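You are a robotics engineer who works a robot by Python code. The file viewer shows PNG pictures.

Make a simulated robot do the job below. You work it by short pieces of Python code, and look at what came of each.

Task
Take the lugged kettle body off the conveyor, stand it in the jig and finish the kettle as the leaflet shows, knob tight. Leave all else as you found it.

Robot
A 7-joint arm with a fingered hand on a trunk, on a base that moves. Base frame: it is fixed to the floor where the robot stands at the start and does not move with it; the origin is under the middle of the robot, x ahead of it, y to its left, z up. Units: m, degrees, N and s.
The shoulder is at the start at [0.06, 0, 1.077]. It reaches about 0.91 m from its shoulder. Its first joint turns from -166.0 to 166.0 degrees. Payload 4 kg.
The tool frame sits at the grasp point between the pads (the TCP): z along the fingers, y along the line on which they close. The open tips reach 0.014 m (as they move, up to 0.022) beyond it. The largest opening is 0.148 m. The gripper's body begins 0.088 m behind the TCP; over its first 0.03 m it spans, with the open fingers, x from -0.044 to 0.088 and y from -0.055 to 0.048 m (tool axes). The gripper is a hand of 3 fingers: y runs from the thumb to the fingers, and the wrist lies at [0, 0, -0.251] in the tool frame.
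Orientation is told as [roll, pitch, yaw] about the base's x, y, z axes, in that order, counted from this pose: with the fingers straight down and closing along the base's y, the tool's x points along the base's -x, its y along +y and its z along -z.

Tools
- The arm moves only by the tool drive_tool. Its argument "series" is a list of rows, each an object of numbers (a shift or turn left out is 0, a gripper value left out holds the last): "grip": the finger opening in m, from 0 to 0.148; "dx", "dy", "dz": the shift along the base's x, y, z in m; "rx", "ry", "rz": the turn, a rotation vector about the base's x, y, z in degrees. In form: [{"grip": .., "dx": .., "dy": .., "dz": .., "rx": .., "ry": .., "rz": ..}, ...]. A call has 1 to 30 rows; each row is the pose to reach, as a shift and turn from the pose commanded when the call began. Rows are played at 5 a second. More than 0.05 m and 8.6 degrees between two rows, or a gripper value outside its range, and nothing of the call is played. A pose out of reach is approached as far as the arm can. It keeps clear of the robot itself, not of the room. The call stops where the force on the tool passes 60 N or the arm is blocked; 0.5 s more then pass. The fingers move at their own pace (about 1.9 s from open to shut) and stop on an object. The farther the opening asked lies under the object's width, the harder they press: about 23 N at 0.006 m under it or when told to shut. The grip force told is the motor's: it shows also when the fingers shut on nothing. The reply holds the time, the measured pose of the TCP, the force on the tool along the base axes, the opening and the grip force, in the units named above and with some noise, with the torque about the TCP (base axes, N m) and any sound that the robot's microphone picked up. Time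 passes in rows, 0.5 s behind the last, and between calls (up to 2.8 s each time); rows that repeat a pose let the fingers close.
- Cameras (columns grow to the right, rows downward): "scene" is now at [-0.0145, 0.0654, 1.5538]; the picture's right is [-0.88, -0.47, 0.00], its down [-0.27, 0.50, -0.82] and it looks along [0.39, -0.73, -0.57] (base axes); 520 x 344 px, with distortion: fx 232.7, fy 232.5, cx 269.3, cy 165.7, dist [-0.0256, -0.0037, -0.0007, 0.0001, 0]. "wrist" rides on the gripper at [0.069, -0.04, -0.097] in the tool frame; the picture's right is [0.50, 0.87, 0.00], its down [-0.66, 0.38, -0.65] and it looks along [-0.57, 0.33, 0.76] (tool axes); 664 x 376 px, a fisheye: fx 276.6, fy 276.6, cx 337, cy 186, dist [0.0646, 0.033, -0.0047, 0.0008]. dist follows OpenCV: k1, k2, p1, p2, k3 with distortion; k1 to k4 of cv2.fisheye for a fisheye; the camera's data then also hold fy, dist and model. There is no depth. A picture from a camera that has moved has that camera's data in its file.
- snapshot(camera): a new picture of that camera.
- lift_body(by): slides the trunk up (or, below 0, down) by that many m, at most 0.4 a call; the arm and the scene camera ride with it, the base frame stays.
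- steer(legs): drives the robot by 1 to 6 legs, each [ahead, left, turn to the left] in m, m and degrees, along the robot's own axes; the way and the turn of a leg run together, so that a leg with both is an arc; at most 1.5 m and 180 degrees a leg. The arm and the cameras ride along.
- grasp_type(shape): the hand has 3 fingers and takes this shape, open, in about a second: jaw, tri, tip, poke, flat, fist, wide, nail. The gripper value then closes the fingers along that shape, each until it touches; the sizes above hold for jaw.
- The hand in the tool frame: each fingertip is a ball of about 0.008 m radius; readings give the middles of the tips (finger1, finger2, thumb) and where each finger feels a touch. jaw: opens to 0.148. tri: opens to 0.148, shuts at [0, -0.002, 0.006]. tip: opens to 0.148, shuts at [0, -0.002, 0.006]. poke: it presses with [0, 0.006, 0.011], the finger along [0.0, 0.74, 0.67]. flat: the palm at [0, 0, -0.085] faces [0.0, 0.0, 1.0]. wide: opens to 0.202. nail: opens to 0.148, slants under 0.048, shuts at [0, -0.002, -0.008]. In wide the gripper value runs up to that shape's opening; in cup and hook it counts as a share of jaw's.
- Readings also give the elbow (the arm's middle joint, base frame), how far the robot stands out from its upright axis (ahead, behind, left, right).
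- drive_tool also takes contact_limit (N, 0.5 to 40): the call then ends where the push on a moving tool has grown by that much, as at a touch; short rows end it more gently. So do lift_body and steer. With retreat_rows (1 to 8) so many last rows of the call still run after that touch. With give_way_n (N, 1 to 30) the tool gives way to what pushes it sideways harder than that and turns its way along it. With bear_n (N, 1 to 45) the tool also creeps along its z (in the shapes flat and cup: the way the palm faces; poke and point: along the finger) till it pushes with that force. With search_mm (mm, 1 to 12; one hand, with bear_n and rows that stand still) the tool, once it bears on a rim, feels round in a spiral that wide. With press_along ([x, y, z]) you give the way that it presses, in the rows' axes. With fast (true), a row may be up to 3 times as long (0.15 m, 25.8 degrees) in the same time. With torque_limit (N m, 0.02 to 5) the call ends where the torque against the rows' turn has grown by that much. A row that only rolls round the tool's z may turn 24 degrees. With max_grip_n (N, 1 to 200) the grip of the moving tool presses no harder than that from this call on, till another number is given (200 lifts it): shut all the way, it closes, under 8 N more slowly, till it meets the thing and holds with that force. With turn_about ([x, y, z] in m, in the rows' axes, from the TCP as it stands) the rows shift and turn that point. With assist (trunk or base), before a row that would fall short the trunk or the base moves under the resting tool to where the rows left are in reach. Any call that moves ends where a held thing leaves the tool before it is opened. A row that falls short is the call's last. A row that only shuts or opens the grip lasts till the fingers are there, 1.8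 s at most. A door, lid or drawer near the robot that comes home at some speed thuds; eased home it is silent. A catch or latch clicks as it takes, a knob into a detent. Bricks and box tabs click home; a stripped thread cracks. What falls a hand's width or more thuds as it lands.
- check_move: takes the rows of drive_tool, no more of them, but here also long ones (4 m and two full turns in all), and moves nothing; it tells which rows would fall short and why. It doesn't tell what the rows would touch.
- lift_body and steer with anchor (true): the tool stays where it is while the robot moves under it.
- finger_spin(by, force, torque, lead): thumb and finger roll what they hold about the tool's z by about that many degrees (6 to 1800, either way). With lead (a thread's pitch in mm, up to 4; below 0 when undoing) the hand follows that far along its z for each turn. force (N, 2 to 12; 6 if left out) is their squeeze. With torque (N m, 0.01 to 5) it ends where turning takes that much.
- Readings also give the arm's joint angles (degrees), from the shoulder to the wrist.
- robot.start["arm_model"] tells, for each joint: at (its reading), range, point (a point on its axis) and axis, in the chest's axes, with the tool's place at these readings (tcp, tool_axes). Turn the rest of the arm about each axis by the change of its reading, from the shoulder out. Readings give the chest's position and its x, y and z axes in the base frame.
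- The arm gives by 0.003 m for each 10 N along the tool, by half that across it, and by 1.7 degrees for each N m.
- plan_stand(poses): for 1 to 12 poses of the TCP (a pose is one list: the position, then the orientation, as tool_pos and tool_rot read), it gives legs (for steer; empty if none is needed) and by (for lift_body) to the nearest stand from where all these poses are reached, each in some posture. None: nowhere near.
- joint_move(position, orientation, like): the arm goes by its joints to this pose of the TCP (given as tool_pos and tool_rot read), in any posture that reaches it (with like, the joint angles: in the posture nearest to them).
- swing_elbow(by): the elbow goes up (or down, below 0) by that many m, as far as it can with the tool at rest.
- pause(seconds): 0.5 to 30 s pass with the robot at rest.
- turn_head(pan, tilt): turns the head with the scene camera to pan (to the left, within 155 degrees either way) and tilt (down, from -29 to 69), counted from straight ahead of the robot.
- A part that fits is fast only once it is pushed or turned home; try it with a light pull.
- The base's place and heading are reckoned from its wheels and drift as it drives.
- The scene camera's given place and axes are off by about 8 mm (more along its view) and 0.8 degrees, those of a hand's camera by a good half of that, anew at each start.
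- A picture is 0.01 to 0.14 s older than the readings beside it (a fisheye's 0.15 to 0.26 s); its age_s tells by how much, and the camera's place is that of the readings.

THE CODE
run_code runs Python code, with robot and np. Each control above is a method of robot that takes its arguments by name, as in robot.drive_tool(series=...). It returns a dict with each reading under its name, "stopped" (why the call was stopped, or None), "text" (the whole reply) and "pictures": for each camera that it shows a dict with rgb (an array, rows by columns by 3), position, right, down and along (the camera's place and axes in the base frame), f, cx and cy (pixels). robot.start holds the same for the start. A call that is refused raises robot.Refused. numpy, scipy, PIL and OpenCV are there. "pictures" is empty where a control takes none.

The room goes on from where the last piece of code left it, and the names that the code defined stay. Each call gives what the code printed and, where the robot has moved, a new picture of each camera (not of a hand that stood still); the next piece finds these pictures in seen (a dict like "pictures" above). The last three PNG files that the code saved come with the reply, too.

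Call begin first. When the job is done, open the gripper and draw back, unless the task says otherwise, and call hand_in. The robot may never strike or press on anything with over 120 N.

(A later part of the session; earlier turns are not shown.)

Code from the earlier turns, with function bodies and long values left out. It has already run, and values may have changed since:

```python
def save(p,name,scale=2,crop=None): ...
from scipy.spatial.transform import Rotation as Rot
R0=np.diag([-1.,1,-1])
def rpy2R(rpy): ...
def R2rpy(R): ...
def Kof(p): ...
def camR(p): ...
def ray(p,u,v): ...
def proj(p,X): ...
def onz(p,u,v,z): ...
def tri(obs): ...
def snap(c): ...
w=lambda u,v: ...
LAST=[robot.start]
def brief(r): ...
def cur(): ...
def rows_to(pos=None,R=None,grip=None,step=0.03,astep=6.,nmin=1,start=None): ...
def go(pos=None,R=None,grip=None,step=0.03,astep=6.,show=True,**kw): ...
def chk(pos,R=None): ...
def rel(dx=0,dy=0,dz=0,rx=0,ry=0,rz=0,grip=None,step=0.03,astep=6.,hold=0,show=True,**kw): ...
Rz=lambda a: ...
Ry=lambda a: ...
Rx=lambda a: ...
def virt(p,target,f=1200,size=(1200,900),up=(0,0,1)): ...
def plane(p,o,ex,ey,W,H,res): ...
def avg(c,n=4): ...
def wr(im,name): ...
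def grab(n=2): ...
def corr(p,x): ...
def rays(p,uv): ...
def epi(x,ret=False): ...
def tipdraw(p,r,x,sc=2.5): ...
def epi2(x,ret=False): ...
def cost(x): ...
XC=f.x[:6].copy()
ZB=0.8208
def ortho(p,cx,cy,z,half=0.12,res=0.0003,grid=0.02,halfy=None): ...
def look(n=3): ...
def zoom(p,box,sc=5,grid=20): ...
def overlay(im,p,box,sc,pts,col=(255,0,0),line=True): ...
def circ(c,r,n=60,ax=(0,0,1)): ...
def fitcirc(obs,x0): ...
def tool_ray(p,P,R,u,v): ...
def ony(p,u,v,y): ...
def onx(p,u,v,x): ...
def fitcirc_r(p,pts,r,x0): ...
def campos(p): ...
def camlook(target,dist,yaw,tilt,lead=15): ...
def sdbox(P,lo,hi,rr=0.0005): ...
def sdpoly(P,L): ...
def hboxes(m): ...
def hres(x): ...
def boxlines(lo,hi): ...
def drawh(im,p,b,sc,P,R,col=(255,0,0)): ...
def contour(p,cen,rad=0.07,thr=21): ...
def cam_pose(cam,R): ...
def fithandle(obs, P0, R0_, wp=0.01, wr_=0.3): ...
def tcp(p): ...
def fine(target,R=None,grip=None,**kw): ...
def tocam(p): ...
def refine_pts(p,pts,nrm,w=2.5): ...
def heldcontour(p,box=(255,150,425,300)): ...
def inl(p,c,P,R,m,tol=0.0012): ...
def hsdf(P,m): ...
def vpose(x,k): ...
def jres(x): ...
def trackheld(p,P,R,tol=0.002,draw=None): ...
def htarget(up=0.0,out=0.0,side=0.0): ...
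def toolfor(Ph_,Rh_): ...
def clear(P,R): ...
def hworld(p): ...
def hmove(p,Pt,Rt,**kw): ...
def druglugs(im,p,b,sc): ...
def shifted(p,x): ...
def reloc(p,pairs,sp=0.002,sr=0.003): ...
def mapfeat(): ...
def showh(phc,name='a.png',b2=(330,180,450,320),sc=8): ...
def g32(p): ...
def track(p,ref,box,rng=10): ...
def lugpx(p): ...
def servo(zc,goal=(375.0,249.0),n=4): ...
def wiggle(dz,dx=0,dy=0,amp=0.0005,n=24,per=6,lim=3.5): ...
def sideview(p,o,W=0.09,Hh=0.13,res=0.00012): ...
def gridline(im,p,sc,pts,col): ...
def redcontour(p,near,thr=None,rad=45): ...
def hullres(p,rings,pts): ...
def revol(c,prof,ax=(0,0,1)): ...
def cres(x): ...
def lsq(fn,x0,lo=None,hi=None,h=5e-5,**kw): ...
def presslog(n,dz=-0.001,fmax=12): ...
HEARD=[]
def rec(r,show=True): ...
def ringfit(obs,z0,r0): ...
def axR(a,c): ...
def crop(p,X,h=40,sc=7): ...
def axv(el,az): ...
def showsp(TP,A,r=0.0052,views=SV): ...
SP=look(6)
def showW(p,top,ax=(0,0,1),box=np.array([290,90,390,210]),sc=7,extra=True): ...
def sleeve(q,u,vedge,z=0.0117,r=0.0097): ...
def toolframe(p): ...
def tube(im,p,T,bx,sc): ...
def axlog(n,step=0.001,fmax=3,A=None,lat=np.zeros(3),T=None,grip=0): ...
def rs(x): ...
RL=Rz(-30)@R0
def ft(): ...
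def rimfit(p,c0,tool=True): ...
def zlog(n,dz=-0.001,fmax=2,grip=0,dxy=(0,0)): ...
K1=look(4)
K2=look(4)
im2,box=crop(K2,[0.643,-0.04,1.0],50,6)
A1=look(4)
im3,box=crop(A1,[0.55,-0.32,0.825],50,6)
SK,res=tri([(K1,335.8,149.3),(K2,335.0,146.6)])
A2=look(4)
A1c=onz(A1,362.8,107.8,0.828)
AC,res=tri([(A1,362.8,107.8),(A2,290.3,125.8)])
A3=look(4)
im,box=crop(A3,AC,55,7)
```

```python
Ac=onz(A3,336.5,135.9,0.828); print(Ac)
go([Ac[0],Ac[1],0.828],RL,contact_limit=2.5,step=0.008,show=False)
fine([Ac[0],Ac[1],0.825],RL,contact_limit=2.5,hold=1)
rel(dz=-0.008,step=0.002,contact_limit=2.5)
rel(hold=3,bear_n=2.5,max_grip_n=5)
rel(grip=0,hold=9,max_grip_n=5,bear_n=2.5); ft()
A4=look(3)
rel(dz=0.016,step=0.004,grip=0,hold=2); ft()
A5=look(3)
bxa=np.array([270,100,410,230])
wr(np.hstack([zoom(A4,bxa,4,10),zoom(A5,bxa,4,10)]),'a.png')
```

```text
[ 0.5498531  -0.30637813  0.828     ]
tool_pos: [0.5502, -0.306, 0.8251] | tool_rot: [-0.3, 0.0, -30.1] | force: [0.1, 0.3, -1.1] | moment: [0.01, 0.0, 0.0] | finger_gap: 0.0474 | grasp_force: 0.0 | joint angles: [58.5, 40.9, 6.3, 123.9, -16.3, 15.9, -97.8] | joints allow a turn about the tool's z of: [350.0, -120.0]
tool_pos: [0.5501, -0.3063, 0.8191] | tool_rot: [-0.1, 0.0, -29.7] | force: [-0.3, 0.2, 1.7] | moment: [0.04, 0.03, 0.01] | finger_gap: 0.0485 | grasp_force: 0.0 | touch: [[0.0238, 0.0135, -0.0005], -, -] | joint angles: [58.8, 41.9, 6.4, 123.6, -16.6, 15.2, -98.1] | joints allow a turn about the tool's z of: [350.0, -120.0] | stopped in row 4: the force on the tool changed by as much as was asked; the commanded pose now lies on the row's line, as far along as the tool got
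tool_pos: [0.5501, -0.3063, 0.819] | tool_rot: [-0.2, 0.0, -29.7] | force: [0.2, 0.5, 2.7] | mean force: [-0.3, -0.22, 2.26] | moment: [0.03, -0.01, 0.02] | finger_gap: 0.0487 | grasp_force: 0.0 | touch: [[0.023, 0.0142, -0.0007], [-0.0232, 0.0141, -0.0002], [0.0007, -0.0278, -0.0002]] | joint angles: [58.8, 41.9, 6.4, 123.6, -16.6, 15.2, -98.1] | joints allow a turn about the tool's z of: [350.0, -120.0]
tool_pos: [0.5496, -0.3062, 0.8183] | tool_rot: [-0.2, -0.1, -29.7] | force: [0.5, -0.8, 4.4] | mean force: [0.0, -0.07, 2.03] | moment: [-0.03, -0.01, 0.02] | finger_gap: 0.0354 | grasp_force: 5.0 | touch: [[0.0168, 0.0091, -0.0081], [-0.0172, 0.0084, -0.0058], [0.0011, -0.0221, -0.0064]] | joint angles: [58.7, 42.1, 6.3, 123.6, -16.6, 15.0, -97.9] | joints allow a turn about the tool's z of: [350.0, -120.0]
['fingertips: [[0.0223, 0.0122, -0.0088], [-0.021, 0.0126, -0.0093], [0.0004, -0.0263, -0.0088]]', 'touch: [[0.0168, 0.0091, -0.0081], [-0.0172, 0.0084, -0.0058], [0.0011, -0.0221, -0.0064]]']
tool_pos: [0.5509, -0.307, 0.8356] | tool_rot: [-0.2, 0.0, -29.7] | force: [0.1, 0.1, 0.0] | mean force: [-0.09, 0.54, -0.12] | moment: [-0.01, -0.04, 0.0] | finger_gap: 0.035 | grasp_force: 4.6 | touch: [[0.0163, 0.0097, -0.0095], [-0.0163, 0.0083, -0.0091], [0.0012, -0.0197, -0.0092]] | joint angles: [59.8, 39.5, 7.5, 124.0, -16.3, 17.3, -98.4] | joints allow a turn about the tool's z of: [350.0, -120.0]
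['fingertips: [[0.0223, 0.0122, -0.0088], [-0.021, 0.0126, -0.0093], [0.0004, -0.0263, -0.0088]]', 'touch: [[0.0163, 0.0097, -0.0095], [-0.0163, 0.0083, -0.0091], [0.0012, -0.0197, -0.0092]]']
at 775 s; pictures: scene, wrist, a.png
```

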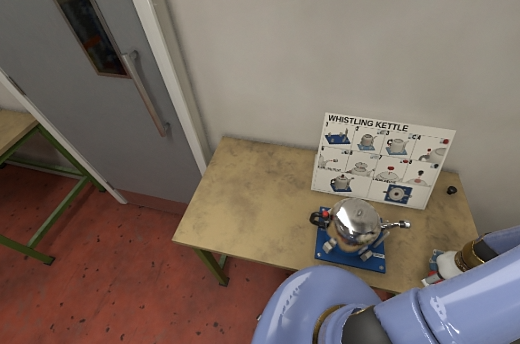

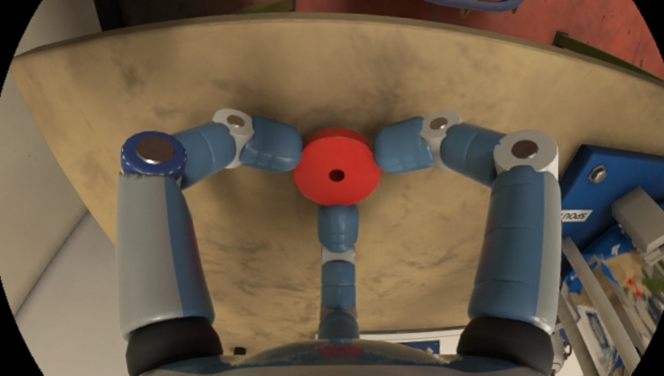

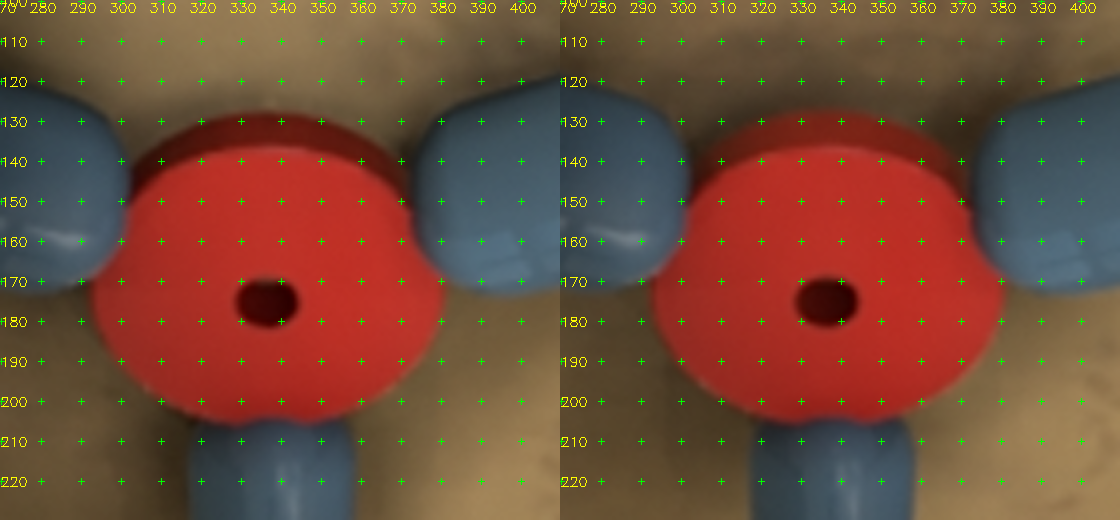

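```python
go([0.57,-0.30,1.05],RL,step=0.015,grip=0,show=False)
go([0.642,-0.040,1.06],RL,step=0.015,grip=0); ft()
A6=look(5)
q=tocam(A6); HC=onz(q,336.4,175.1,-0.010); print('hole in tool',HC)
bxb=np.array([290,80,390,220]); im=zoom(A6,bxb,6,10)
overlay(im,A6,bxb,6,circ(SK,0.0028,24),(0,255,255)); wr(im,'a.png')
```

```text
tool_pos: [0.6422, -0.039, 1.0599] | tool_rot: [-0.1, 0.0, -30.3] | force: [0.0, 0.2, -0.5] | moment: [0.01, 0.03, 0.0] | finger_gap: 0.0349 | grasp_force: 4.6 | touch: [[0.0164, 0.0081, -0.0095], [-0.0155, 0.0069, -0.0092], [0.0009, -0.0206, -0.0094]] | joint angles: [40.7, 0.6, 35.7, 128.0, -0.5, 51.6, -64.2] | joints allow a turn about the tool's z of: [230.0, -100.0]
['fingertips: [[0.0219, 0.0115, -0.0085], [-0.0211, 0.0107, -0.0091], [0.0, -0.0258, -0.0078]]', 'touch: [[0.0164, 0.0081, -0.0095], [-0.0155, 0.0069, -0.0092], [0.0009, -0.0206, -0.0094]]']
hole in tool [ 1.41895078e-04  5.83991091e-05 -1.00000000e-02]
at 783 s; pictures: scene, wrist, a.png
```

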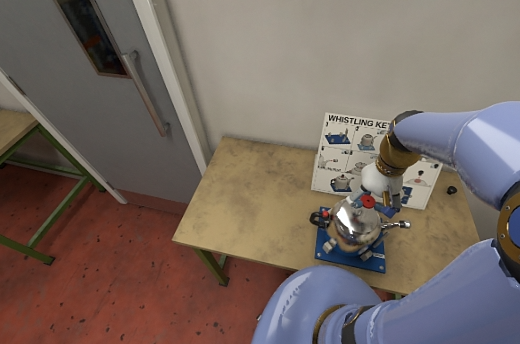

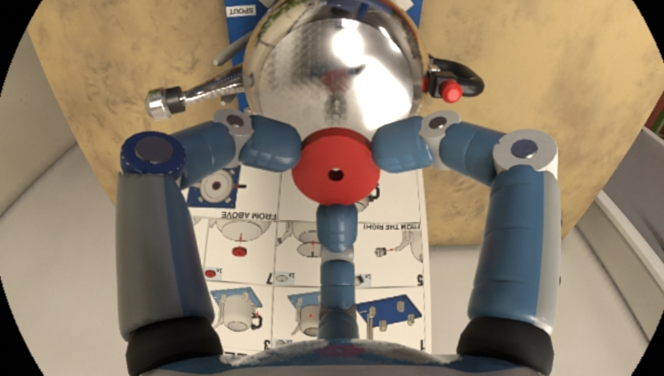

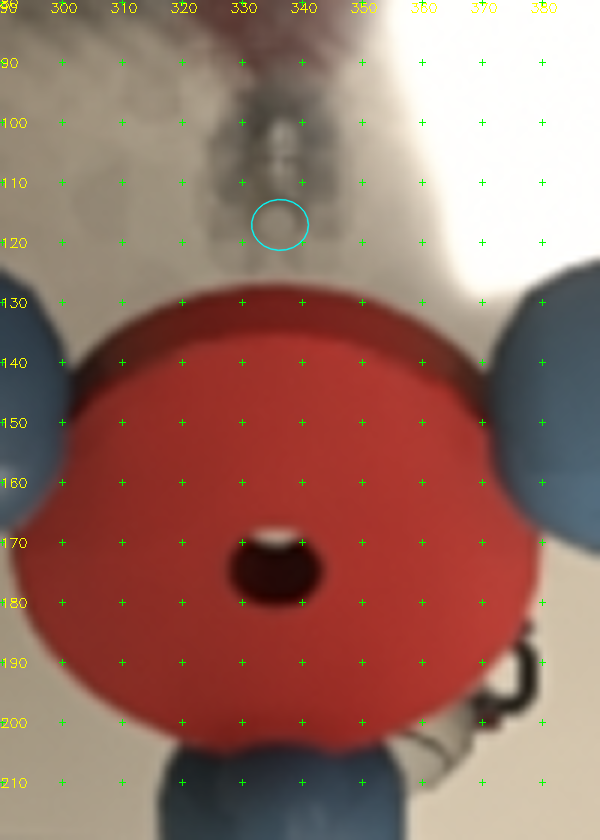

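```python
HC=onz(q,335.6,173.9,-0.010); print(HC, onz(A6,335.7,117.2,SK[2]))
def avgpose(n=3):
    Ps=[];Rs=[]
    for i in range(n):
        rec(robot.pause(seconds=0.5),False); p=corr(snap('wrist'),XC); P,Rt=toolframe(p); Ps+= [P,cur()[0]]; Rs+=[Rt,cur()[1]]
    return np.mean(Ps,0),Rot.from_matrix(Rs).mean().as_matrix()
tgt=np.r_[SK[:2],0]-(RL@HC)*[1,1,0]; print(tgt)
go([tgt[0],tgt[1],1.022],RL,step=0.008,grip=0,show=False)
fine([tgt[0],tgt[1],1.016],RL,grip=0,hold=2)
P,Rt=avgpose(2); e=SK-(P+Rt@HC); print(P,e)
zlog(9,fmax=1.5,dxy=tuple(e[:2]/3)) if False else None
rel(e[0],e[1],-0.001,grip=0,hold=2,show=False)
zlog(8,fmax=1.3)
A7=look(3); wr(zoom(A7,bxa,6,10),'a.png')
```

```text
[ 0.00053619 -0.00055616 -0.01      ] [ 0.64181274 -0.04038096  1.014     ]
[ 0.64244243 -0.03988644  0.        ]
tool_pos: [0.6417, -0.0416, 1.0164] | tool_rot: [0.1, 0.1, -29.8] | force: [0.0, 0.2, -0.2] | mean force: [0.16, 0.11, -0.16] | moment: [0.01, -0.02, -0.02] | finger_gap: 0.0349 | grasp_force: 4.6 | touch: [[0.0162, 0.0096, -0.009], [-0.0158, 0.0069, -0.0088], [0.0014, -0.0203, -0.0078]] | joint angles: [39.2, 6.6, 35.2, 131.6, -5.5, 43.2, -60.3] | joints allow a turn about the tool's z of: [230.0, -170.0]
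[ 0.6415917  -0.04140583  1.01641204] [ 0.00084515  0.00153641 -0.01241207]
0 [ 0.6422 -0.0395  1.0144] [0.05, -0.05, -0.47] [0.0, 0.0, -0.02] 0.0345 4.7 
1 [ 0.642  -0.04    1.0131] [-0.46, 0.02, -0.04] [0.0, 0.04, 0.0] 0.0345 4.8 
2 [ 0.6417 -0.0394  1.0121] [-0.3, -0.23, 0.35] [-0.03, 0.01, 0.0] 0.0348 5.0 
3 [ 0.6415 -0.0406  1.0114] [-0.02, -0.46, -0.36] [0.03, -0.02, 0.02] 0.0351 4.8 
4 [ 0.6421 -0.0394  1.01  ] [0.16, 0.26, -0.07] [0.04, -0.01, -0.01] 0.0344 5.0 
5 [ 0.6411 -0.04    1.0084] [0.03, 0.3, 0.0] [-0.01, -0.04, 0.01] 0.0344 5.1 
6 [ 0.6414 -0.0395  1.0081] [0.07, 0.08, -0.49] [-0.03, -0.01, 0.02] 0.0347 5.6 
7 [ 0.6415 -0.0395  1.0076] [-0.31, -0.09, -0.44] [-0.01, 0.0, 0.02] 0.0341 4.5
at 795 s; pictures: scene, wrist, a.png
```

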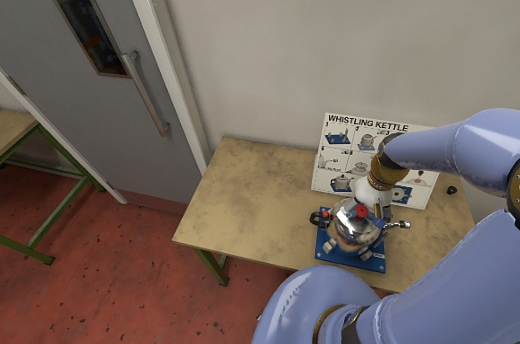

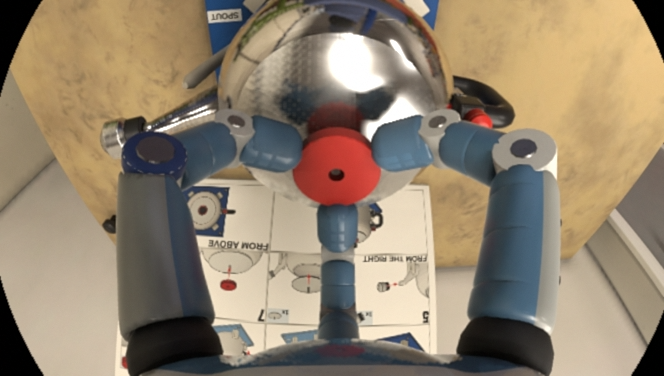

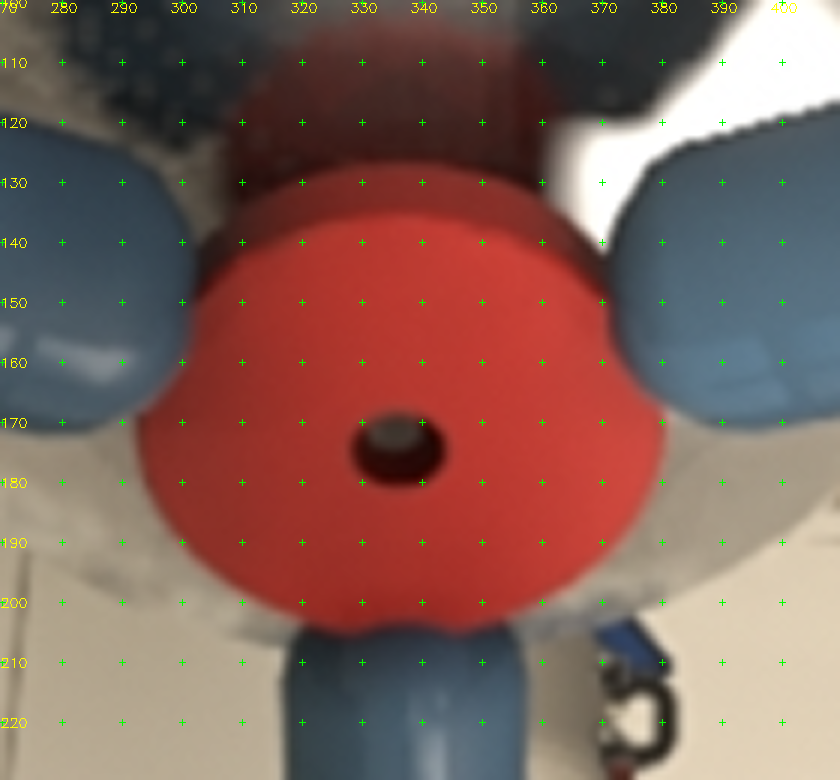

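```python
zlog(14,dz=-0.0017,fmax=2.2)
A8=look(3); wr(zoom(A8,bxa,6,10),'a.png'); ft()
```

```text
0 [ 0.6417 -0.0395  1.0063] [-0.35, -0.09, -0.46] [-0.02, 0.03, -0.01] 0.0344 4.9 
1 [ 0.6414 -0.0401  1.0038] [-0.14, -0.11, -0.1] [0.05, 0.02, 0.03] 0.0344 5.1 
2 [ 0.6424 -0.0399  1.0012] [-0.07, 0.15, -0.5] [0.01, -0.04, -0.02] 0.0346 5.5 
3 [ 0.6426 -0.0387  1.0002] [0.07, -0.2, -0.47] [-0.01, -0.02, 0.04] 0.0346 4.7 
4 [ 0.6417 -0.0386  0.9981] [0.04, -0.1, -0.41] [-0.02, -0.02, 0.02] 0.0346 4.9 
5 [ 0.6416 -0.039   0.9975] [0.24, -0.33, -0.24] [0.02, -0.03, 0.0] 0.0346 4.7 
6 [ 0.6414 -0.0402  0.9951] [0.33, 0.03, -0.34] [0.01, 0.0, 0.03] 0.0346 4.7 
7 [ 0.6426 -0.0391  0.9932] [-0.01, 0.02, -0.12] [-0.01, 0.0, -0.02] 0.0344 5.4 
8 [ 0.6414 -0.0407  0.9907] [0.52, 0.21, 0.71] [-0.01, 0.01, 0.0] 0.0346 5.1 
9 [ 0.6414 -0.0407  0.9904] [0.04, 0.05, 3.31] [-0.03, -0.02, 0.0] 0.0353 5.1 
['fingertips: [[0.0213, 0.0118, -0.0088], [-0.0204, 0.0109, -0.009], [0.0004, -0.0254, -0.0088]]', 'touch: [[0.0164, 0.01, -0.0075], [-0.0162, 0.0076, -0.0075], [-0.0002, -0.0201, -0.006]]']
at 804 s; pictures: scene, wrist, a.png
```

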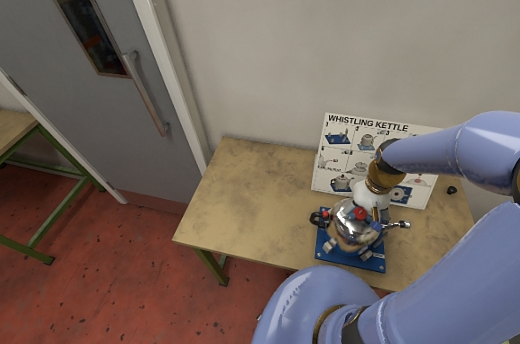

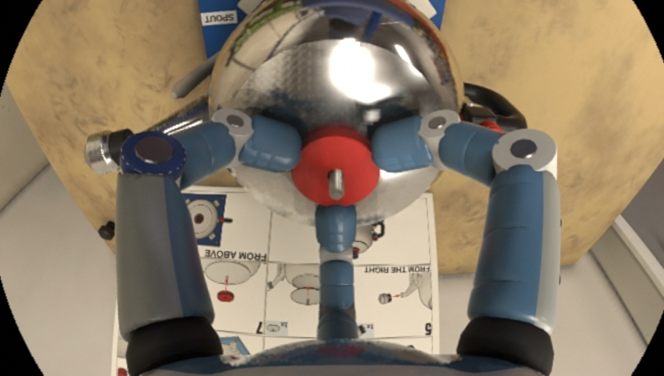

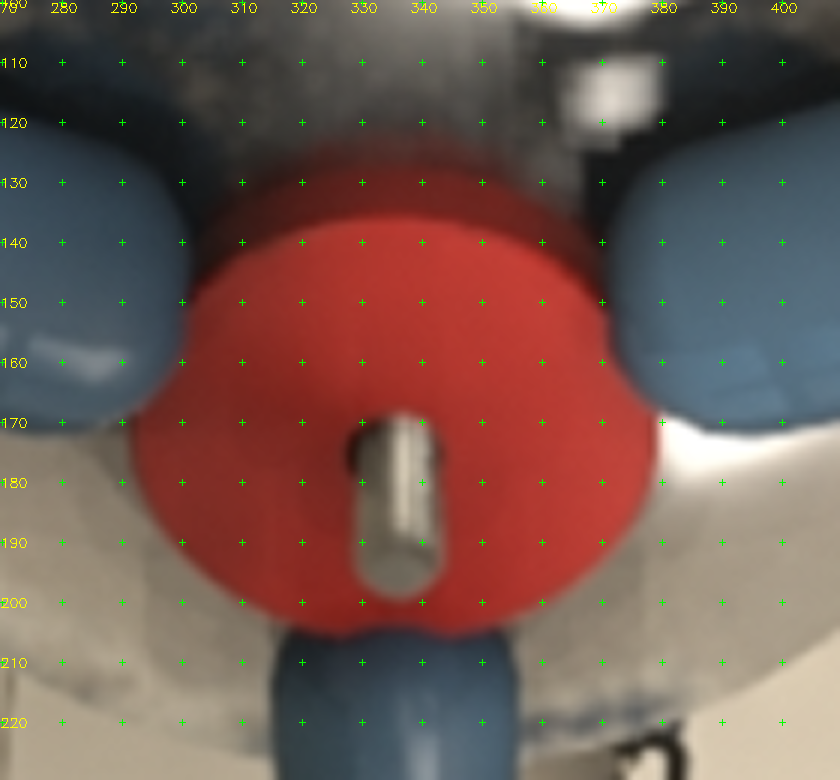

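```python
rel(dz=0.0012,grip=0,hold=1,show=False)
rel(grip=0.046,hold=4)
rel(dz=0.018,step=0.006,contact_limit=3,show=False)
rel(grip=0.012,hold=5,max_grip_n=20); ft()
fine([0.6417,-0.040,1.001],RL,contact_limit=3,hold=1)
nH=len(HEARD)
for k in range(14):
    zlog(1,fmax=20,grip=None)
    if len(HEARD)>nH or LAST[0]['mean force'][2]>15: break
ft()
A9=look(3); wr(zoom(A9,bxa,6,10),'a.png')
rel(dz=0.012,step=0.003); rel(grip=0.04,hold=3,show=False); rel(dz=0.02,show=False)
K3=look(4); im,box=crop(K3,[0.642,-0.04,1.005],50,8); wr(im,'b.png')
```

```text
tool_pos: [0.6411, -0.0399, 0.9904] | tool_rot: [0.1, 0.0, -29.8] | force: [0.1, 0.4, 3.4] | mean force: [-0.19, -0.19, 1.41] | moment: [-0.05, 0.0, -0.04] | finger_gap: 0.0465 | grasp_force: 0.1 | touch: [[0.0226, 0.0113, 0.0], [-0.0226, 0.0104, 0.0002], [-0.0013, -0.0263, 0.0]] | joint angles: [40.6, 11.0, 37.9, 133.2, -10.8, 38.6, -54.9] | joints allow a turn about the tool's z of: [240.0, -170.0]
tool_pos: [0.6418, -0.0387, 1.008] | tool_rot: [0.1, 0.1, -29.8] | force: [0.3, 0.1, 0.2] | mean force: [-0.15, 0.07, 0.08] | moment: [0.0, -0.01, -0.02] | finger_gap: 0.0118 | grasp_force: 0.1 | joint angles: [41.7, 8.3, 38.7, 132.1, -7.7, 41.7, -57.6] | joints allow a turn about the tool's z of: [230.0, -170.0]
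['fingertips: [[0.0117, 0.0071, -0.0082], [-0.0119, 0.0071, -0.0079], [-0.0001, -0.0139, -0.0084]]']
tool_pos: [0.6413, -0.0393, 1.0014] | tool_rot: [0.1, 0.1, -29.8] | force: [-0.1, 0.0, 0.1] | moment: [0.0, 0.03, 0.01] | finger_gap: 0.0118 | grasp_force: 0.0 | joint angles: [41.4, 9.2, 38.3, 132.6, -8.7, 40.5, -56.9] | joints allow a turn about the tool's z of: [230.0, -170.0]
0 [ 0.6412 -0.04    0.9997] [-0.27, -0.02, -0.08] [0.01, -0.02, -0.02] 0.0118 0.0 
0 [ 0.6412 -0.039   1.0003] [0.12, -0.22, 2.52] [0.01, 0.03, 0.04] 0.0118 0.0 
0 [ 0.6411 -0.039   1.0003] [-0.04, -0.58, 3.42] [0.02, -0.01, 0.02] 0.0119 0.1 
0 [ 0.6412 -0.0391  1.0001] [-0.14, -0.46, 6.27] [0.02, 0.0, -0.05] 0.013 0.1 
0 [ 0.6413 -0.0391  1.0004] [0.16, 0.46, 7.95] [-0.01, 0.0, -0.01] 0.0117 0.1 
0 [ 0.6413 -0.039   1.0001] [-0.6, 0.12, 12.27] [-0.07, 0.01, -0.03] 0.0125 0.0 
0 [ 0.6413 -0.039   1.    ] [-0.35, -0.41, 12.98] [0.01, 0.03, 0.0] 0.0125 0.1 
0 [ 0.6423 -0.0392  0.9994] [-0.38, -0.98, 15.72] [0.0, -0.01, 0.0] 0.0125 0.0 
['fingertips: [[0.0117, 0.0071, -0.0082], [-0.0119, 0.0071, -0.0079], [-0.0001, -0.0139, -0.0084]]', 'touch: [[0.0114, 0.0077, -0.0002], [-0.01, 0.0064, -0.0003], [0.0003, -0.0114, 0.0]]']
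tool_pos: [0.6425, -0.0403, 1.0065] | tool_rot: [0.0, 0.0, -29.8] | force: [-0.4, 0.9, 0.1] | moment: [0.0, -0.02, -0.03] | finger_gap: 0.0122 | grasp_force: 0.1 | joint angles: [41.6, 8.5, 38.3, 132.2, -8.0, 41.3, -57.7] | joints allow a turn about the tool's z of: [230.0, -170.0]
at 824 s; pictures: scene, wrist, a.png, b.png
```

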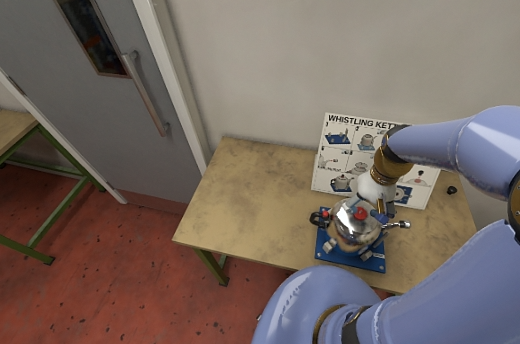

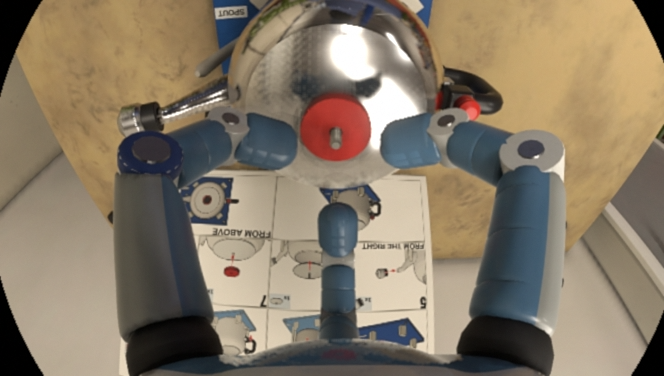

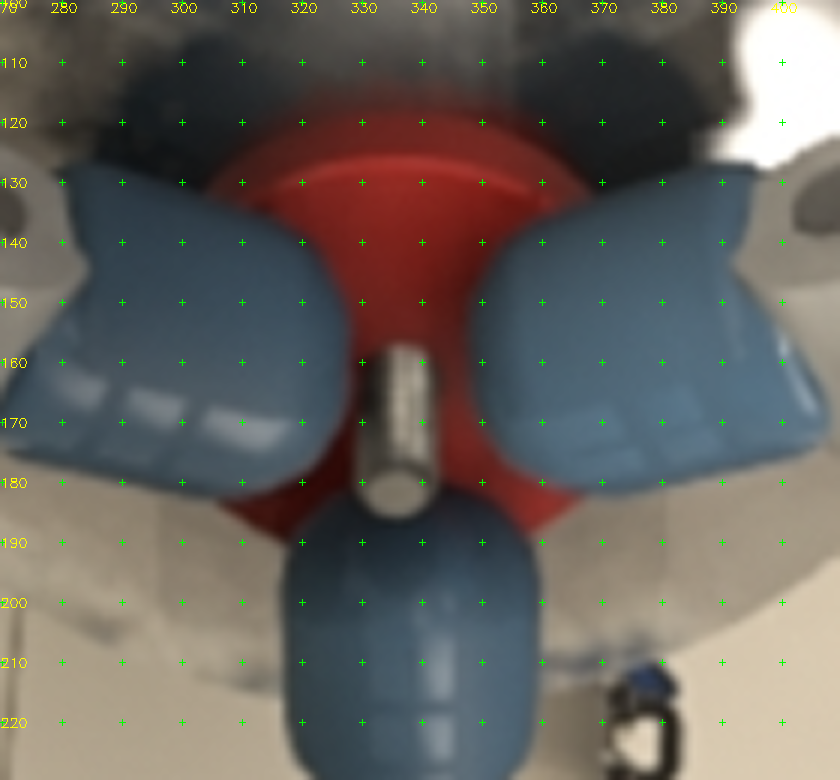

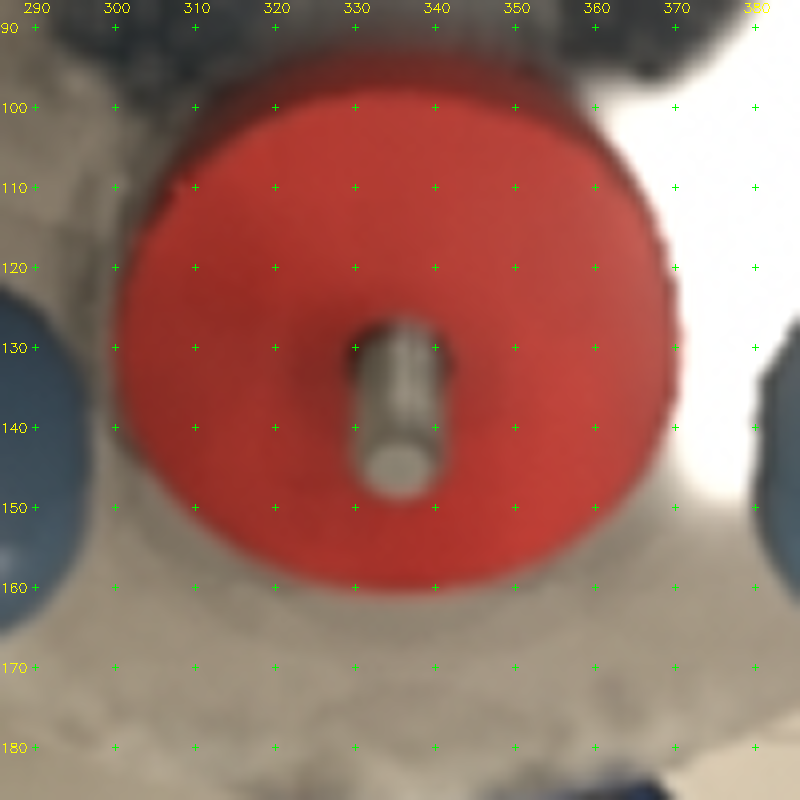

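```python
SK2,res=tri([(K3,335.7,145.2),(K2,335.0,146.6)]); print(SK2,res)
rel(dz=0.04,show=False)
go([0.72,-0.33,1.05],RL,show=False)
go([0.80,-0.42,0.93],RL)
KT=np.array([0.884,-0.442,0.850])
u=np.array([0.5555,-0.431,0]);u/=np.linalg.norm(u); axu=np.cross([0,0,-1],u)
def tiltR(t,R=RL): return Rot.from_rotvec(axu*t,degrees=True).as_matrix()@R
for t in (0,6,9,12):
    print(t,tiltR(t)[:,2].round(2)); chk([0.884,-0.442,0.835],tiltR(t))
N1=look(4); im,box=crop(N1,KT,40,9); wr(im,'a.png')
```

```text
[ 0.6416 -0.04    1.0139] [0.0002, 0.0002]
tool_pos: [0.8005, -0.4203, 0.9311] | tool_rot: [0.1, 0.0, -30.0] | force: [0.0, 0.0, -0.8] | moment: [-0.01, 0.02, -0.03] | finger_gap: 0.0394 | grasp_force: 0.1 | joint angles: [49.5, 62.9, 20.1, 51.7, -19.2, 68.0, -92.6] | joints allow a turn about the tool's z of: [290.0, -90.0]
0 [ 0.  0. -1.]
would fall short: row 1 (row 1: the arm is stretched; short by 0.065 m and 0.0 degrees; no clear posture reaches the last pose from here; it does with the base 0.071 m ahead and -0.071 to the left; it does with the tool turned by [-15.0, -26.0, 0.0] degrees about the base axes; with assist the robot looks for a place from which the rows are in reach)
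fingertips at the last pose, as now bent (base frame): [[0.87, -0.419, 0.842], [0.912, -0.443, 0.842], [0.87, -0.467, 0.842]]
6 [ 0.08 -0.06 -0.99]
would fall short: row 1 (row 1: the arm is stretched; short by 0.033 m and 1.0 degrees; no clear posture reaches the last pose from here; it does with the base 0.1 m ahead and 0.0 to the left; it does with the tool turned by [-15.0, -26.0, 0.0] degrees about the base axes; with assist the robot looks for a place from which the rows are in reach)
fingertips at the last pose, as now bent (base frame): [[0.869, -0.418, 0.84], [0.911, -0.442, 0.845], [0.869, -0.467, 0.843]]
9 [ 0.12 -0.1  -0.99]
would fall short: row 1 (row 1: the arm is stretched; short by 0.005 m and 0.0 degrees; the last pose is in reach with the trunk moved by -0.05 m; with assist the robot looks for a place from which the rows are in reach)
fingertips at the last pose, as now bent (base frame): [[0.869, -0.418, 0.838], [0.911, -0.442, 0.846], [0.869, -0.466, 0.843]]
12 [ 0.16 -0.13 -0.98]
every row is in reach
fingertips at the last pose, as now bent (base frame): [[0.869, -0.418, 0.837], [0.91, -0.442, 0.847], [0.868, -0.466, 0.843]]
at 831 s; pictures: scene, wrist, a.png
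```

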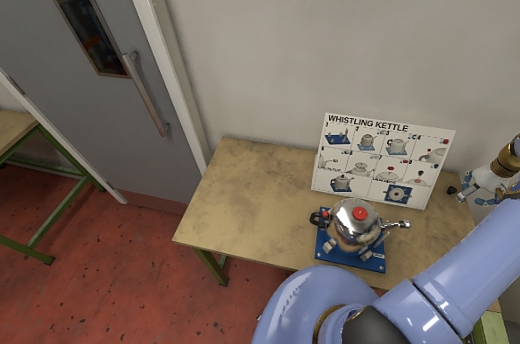

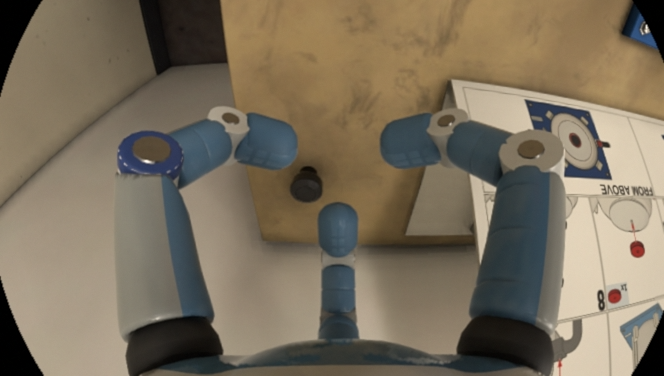

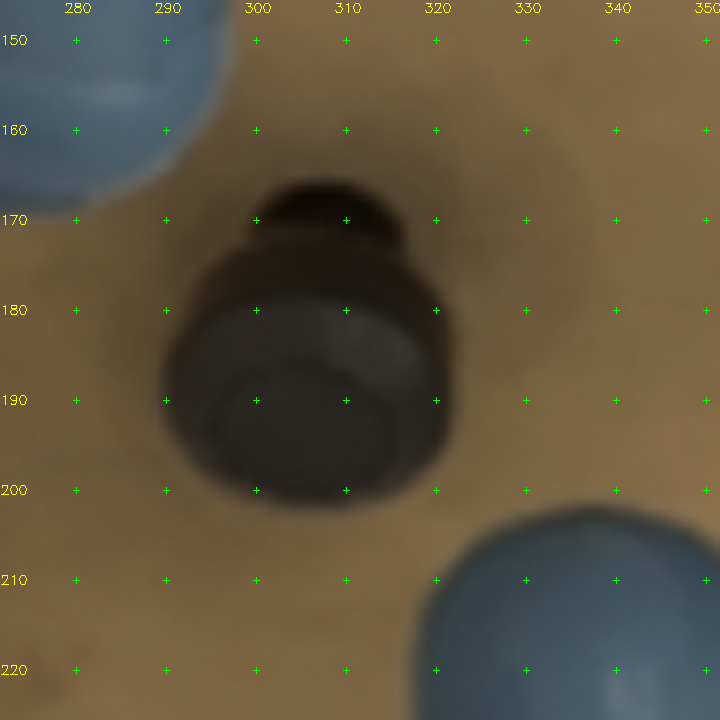

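```python
Rk=axR([0.50,-0.2,-0.84],[-1,0.3,0])
chk([0.84,-0.43,0.87],Rk)
go([0.82,-0.425,0.90],Rk,grip=0.047)
go([0.845,-0.432,0.868],Rk,contact_limit=3)
N2=look(6)
go([0.865,-0.44,0.885],tiltR(12),contact_limit=3)
N3=look(6)
def br(im,g=2.2): return np.clip(255*(im/255.)**0.6*1.2,0,255).astype(np.uint8)
wr(np.hstack([br(crop(N2,KT-[0,0,0.012],40,7)[0]),br(crop(N3,KT-[0,0,0.012],40,7)[0])]),'a.png')
```

```text
every row is in reach
fingertips at the last pose, as now bent (base frame): [[0.831, -0.403, 0.867], [0.859, -0.436, 0.891], [0.817, -0.449, 0.87]]
tool_pos: [0.8193, -0.4255, 0.8975] | tool_rot: [14.5, -29.5, -49.5] | force: [0.6, -0.1, 0.3] | moment: [0.0, -0.01, 0.03] | finger_gap: 0.049 | grasp_force: 0.0 | joint angles: [60.7, 52.6, 22.7, 90.2, -14.0, 10.3, -82.3] | joints allow a turn about the tool's z of: [320.0, -130.0]
tool_pos: [0.8454, -0.4304, 0.8692] | tool_rot: [14.5, -29.4, -49.9] | force: [0.4, -0.3, 1.2] | moment: [-0.02, 0.01, 0.0] | finger_gap: 0.049 | grasp_force: 0.1 | joint angles: [56.6, 58.5, 20.5, 82.9, -14.1, 10.9, -80.9] | joints allow a turn about the tool's z of: [320.0, -130.0]
tool_pos: [0.8647, -0.442, 0.884] | tool_rot: [-1.7, -11.9, -29.8] | force: [0.2, 0.2, 0.7] | moment: [0.04, 0.0, 0.01] | finger_gap: 0.049 | grasp_force: 0.2 | joint angles: [45.7, 70.1, 17.9, 46.0, -20.1, 54.1, -90.8] | joints allow a turn about the tool's z of: [290.0, -90.0]
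at 838 s; pictures: scene, wrist, a.png
```

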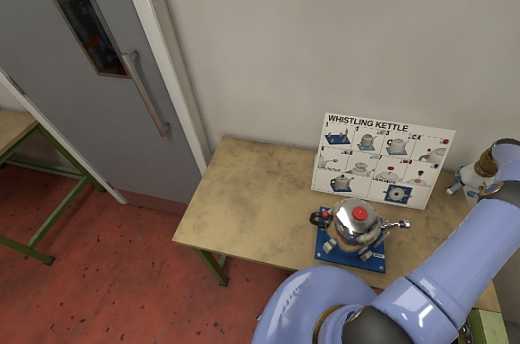

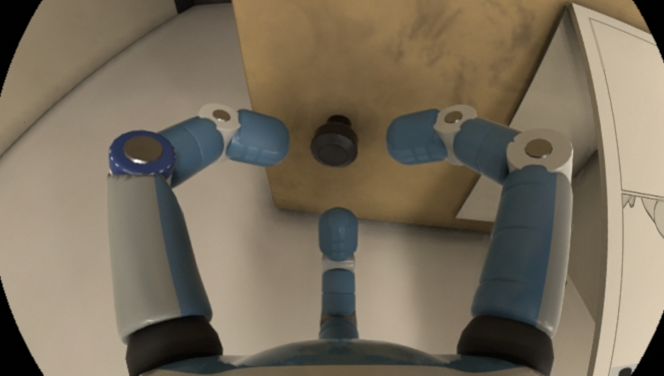

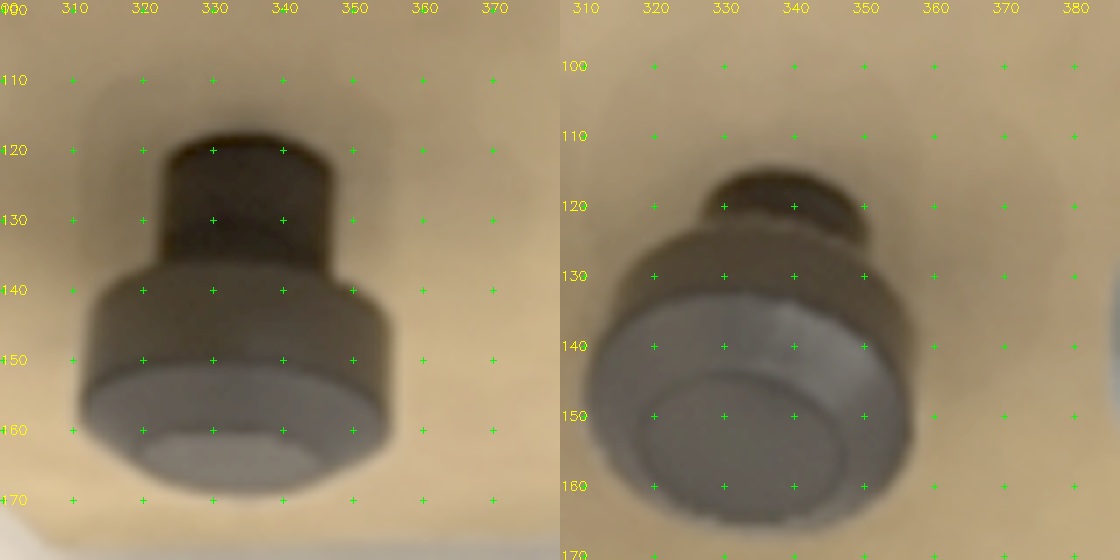

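```python
KT,res=tri([(N1,305.2,193.2),(N2,332.7,164.8),(N3,332.5,154.3)]); print(KT,res)
dist=np.linalg.norm(KT-N2['position']); print('r head',22.3/276.6*dist,'r stem',12.3/276.6*dist*1.04,'r top',13.5/276.6*dist)
def hgt(p,u,v,r,c=None):
    c=KT if c is None else c
    o,d=ray(p,u,v); a=d[:2]@d[:2]; b=2*(o[:2]-c[:2])@d[:2]; cc=(o[:2]-c[:2])@(o[:2]-c[:2])-r*r
    t=(-b-np.sqrt(b*b-4*a*cc))/(2*a); return (o+d*t)[2]-ZB
print('bottom',hgt(N2,335,117.3,0.0078),'head low',hgt(N2,334,136,0.0135),'head up',hgt(N2,333.5,150.5,0.0135))
print('bottom',hgt(N3,337.5,114.6,0.0078),'head low',hgt(N3,335,123,0.0135),'head up',hgt(N3,333.5,132.3,0.0135))
```

```text
[ 0.8907 -0.4486  0.8526] [0.0002, 0.0005, 0.0006]
r head 0.014260986706733167 r stem 0.008180562419395994 r top 0.008633332759681513
bottom 0.0015067677477828 head low 0.01821972090299584 head up 0.02793920179932785
bottom 0.0015751549979057256 head low 0.018452355507874385 head up 0.027384810468131793
at 838 s; pictures: none, as the robot has not moved
```

```python
print(robot.start['text'])
rel(dx=-0.05,dy=0.03,dz=0.06,show=False)
ims=[]
for pan,tilt in ((50,69),(-70,69),(0,69)):
    rec(robot.turn_head(pan=pan,tilt=tilt),False); s=avg('scene',3); ims.append(s)
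wr(np.vstack([np.hstack([ims[0]['rgb'],ims[1]['rgb']]),np.hstack([ims[2]['rgb'],robot.start['pictures']['scene']['rgb']])]),'a.png')
wr(zoom(SP,np.array([150,0,520,376]),3,0),'b.png')
print(LAST[0]['text'])
```

```text
time: 0.0
tool_pos: [0.4418, -0.1353, 1.1084]
tool_rot: [0.0, 0.0, 0.1]
force: [-0.7, -0.7, 0.2]
moment: [-0.03, 0.0, 0.0]
finger_gap: 0.1478
grasp_force: 0.0
shape: jaw
fingertips: [[0.0705, 0.0407, 0.006], [-0.071, 0.0407, 0.0054], [-0.001, -0.0824, 0.0059]]
joint angles: [66.6, 12.6, 55.1, 96.7, -10.6, 76.2, -99.6]
elbow: [0.1224, -0.077, 1.3996]
trunk travel left (down, up): [-0.512, 0.078]
robot x, y, heading: [-0.0019, -0.0027, -0.3]
stands out: [0.524, 0.285, 0.367, 0.261]
chest position: [-0.0006, -0.0001, 1.0767]
chest axes: [[1.0, 0.0, 0.0], [0.0, 1.0, 0.0], [0.0, 0.0, 1.0]]
head pan, tilt: [-62.1, 34.6]
time: 844.7
tool_pos: [0.8167, -0.4124, 0.9449]
tool_rot: [-1.7, -11.9, -29.8]
force: [0.0, -0.5, -0.2]
moment: [0.03, -0.05, 0.03]
finger_gap: 0.049
grasp_force: 0.0
shape: nail
fingertips: [[0.0268, 0.0156, -0.0073], [-0.0283, 0.0165, -0.008], [-0.0001, -0.0322, -0.0082]]
joint angles: [50.0, 52.6, 18.4, 70.7, -19.2, 47.5, -88.4]
elbow: [0.5233, -0.2238, 1.3238]
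trunk travel left (down, up): [-0.582, 0.008]
robot x, y, heading: [0.2685, -0.0108, 0.1]
stands out: [0.618, 0.32, 0.329, 0.469]
chest position: [0.2675, -0.0117, 1.1476]
chest axes: [[1.0, 0.0018, -0.0001], [-0.0018, 1.0, 0.0001], [0.0001, -0.0001, 1.0]]
head pan, tilt: [-0.1, 68.7]
at 845 s; pictures: scene, wrist, a.png, b.png
```

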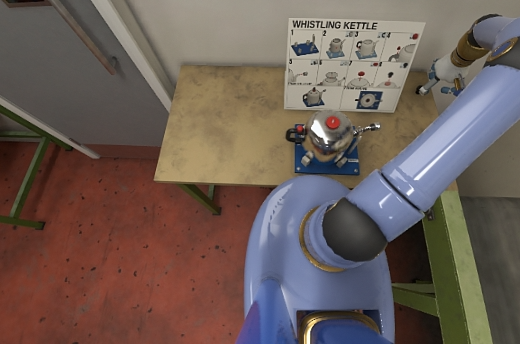

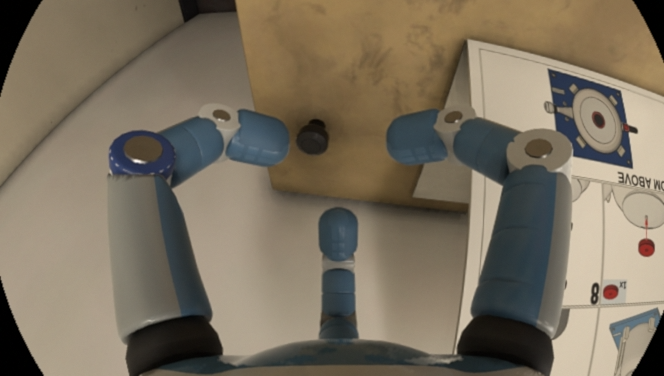

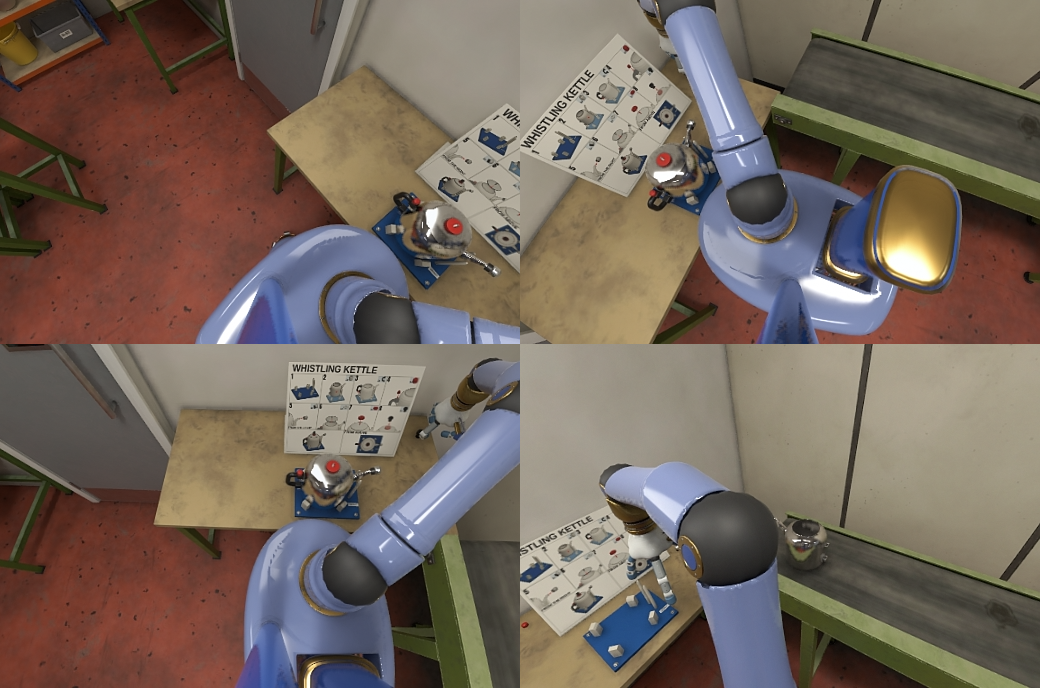

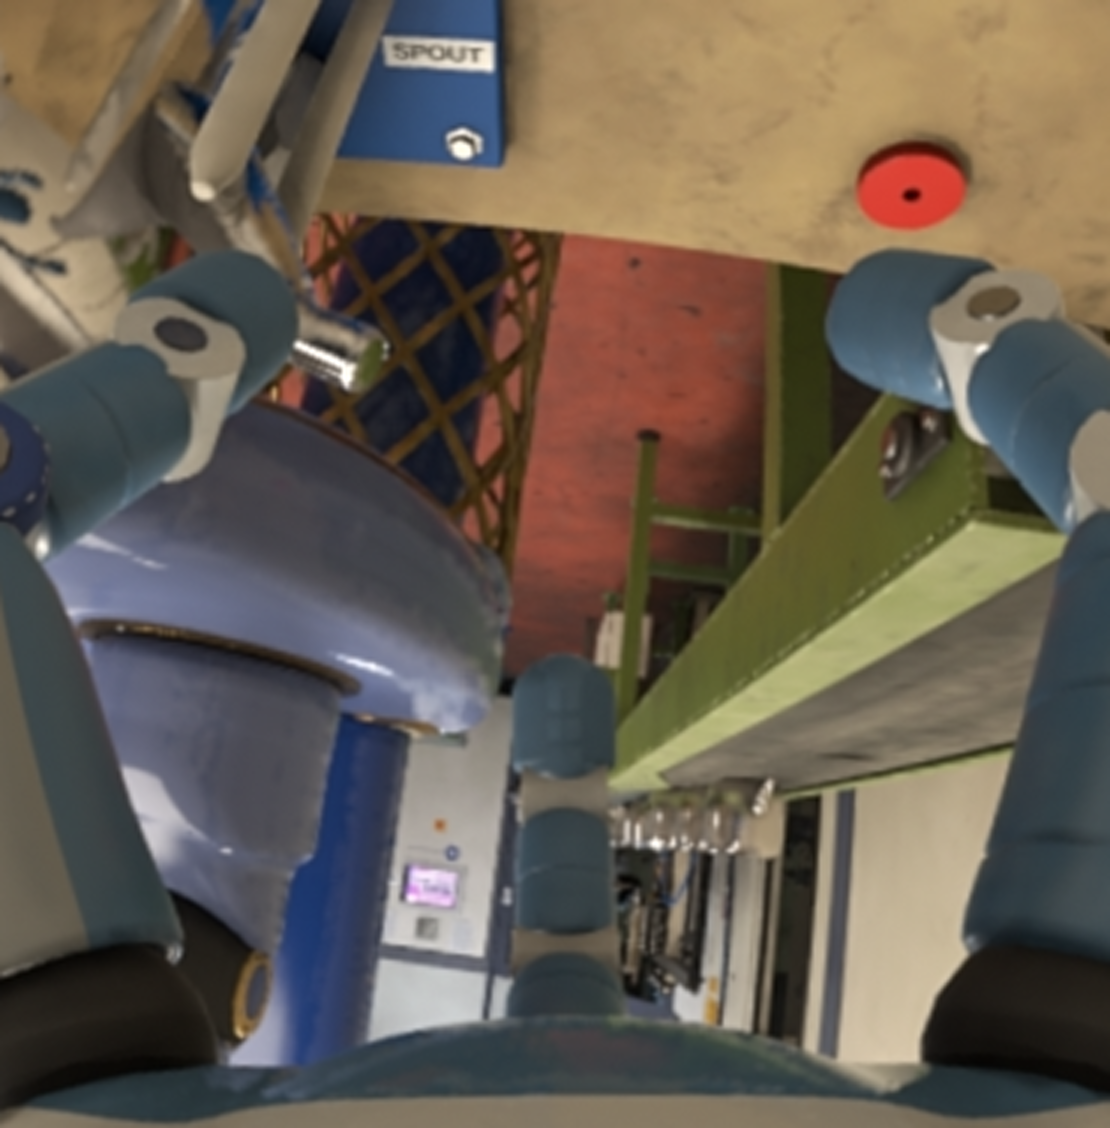

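```python
rec(robot.turn_head(pan=-30,tilt=60),False)
r=rec(robot.steer(legs=[[0.03,-0.04,0]]))
print([l for l in r['text'].split('\n') if l.startswith(('robot x','chest pos'))])
for t in (0,2,4,6):
    print(t); chk([KT[0],KT[1],0.833],tiltR(t))
```

```text
tool_pos: [0.8466, -0.4507, 0.9453] | tool_rot: [-1.7, -11.9, -29.8] | force: [-1.1, 0.0, 0.4] | moment: [0.01, -0.01, -0.03] | finger_gap: 0.049 | grasp_force: 0.1 | joint angles: [50.0, 52.6, 18.4, 70.6, -19.2, 47.5, -88.4]
['robot x, y, heading: [0.2964, -0.051, 0.3]', 'chest position: [0.2982, -0.0508, 1.1481]']
0
every row is in reach
fingertips at the last pose, as now bent (base frame): [[0.874, -0.423, 0.84], [0.922, -0.449, 0.841], [0.874, -0.477, 0.841]]
2
every row is in reach
fingertips at the last pose, as now bent (base frame): [[0.874, -0.423, 0.839], [0.922, -0.449, 0.842], [0.874, -0.477, 0.841]]
4
every row is in reach
fingertips at the last pose, as now bent (base frame): [[0.874, -0.423, 0.838], [0.922, -0.449, 0.843], [0.873, -0.477, 0.841]]
6
every row is in reach
fingertips at the last pose, as now bent (base frame): [[0.873, -0.422, 0.837], [0.921, -0.449, 0.844], [0.873, -0.477, 0.841]]
at 847 s; pictures: scene, wrist
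```

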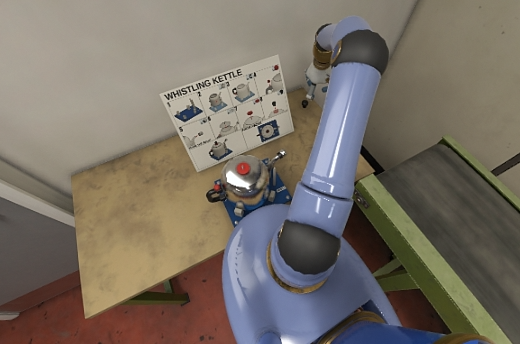

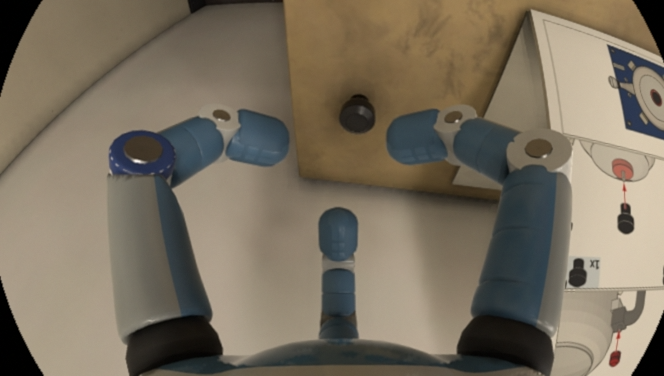

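```python
go([KT[0]-0.01,KT[1]+0.006,0.89],tiltR(3),grip=0.044,step=0.015,astep=3)
go([KT[0],KT[1],0.865],RL,contact_limit=3,step=0.01,astep=2)
N4=look(5)
KP=[(0.008,0.0),(0.014,0.0172),(0.014,0.0265),(0.0088,0.031)]
im,box=crop(N4,KT-[0,0,0.012],45,8); im=br(im)
wr(im,'a.png'); print(proj(N4,KT), campos(N4))
```

```text
tool_pos: [0.8806, -0.4448, 0.8905] | tool_rot: [-0.6, -2.9, -29.9] | force: [-0.1, -0.1, 0.0] | moment: [-0.01, -0.02, -0.02] | finger_gap: 0.0463 | grasp_force: 0.1 | joint angles: [43.3, 70.6, 17.8, 42.6, -18.6, 65.7, -90.2] | joints allow a turn about the tool's z of: [280.0, -90.0]
tool_pos: [0.8885, -0.4479, 0.8647] | tool_rot: [0.0, 0.0, -29.9] | force: [0.5, 0.3, -0.1] | moment: [-0.05, 0.01, 0.02] | finger_gap: 0.0463 | grasp_force: 0.0 | joint angles: [38.6, 86.9, 16.2, 12.3, -16.4, 81.2, -95.1] | joints allow a turn about the tool's z of: [0.0, 0.0]
[[332.23073013 149.14787494]] [ 0.88918481 -0.44670067  0.86520634]
at 852 s; pictures: scene, wrist, a.png
```

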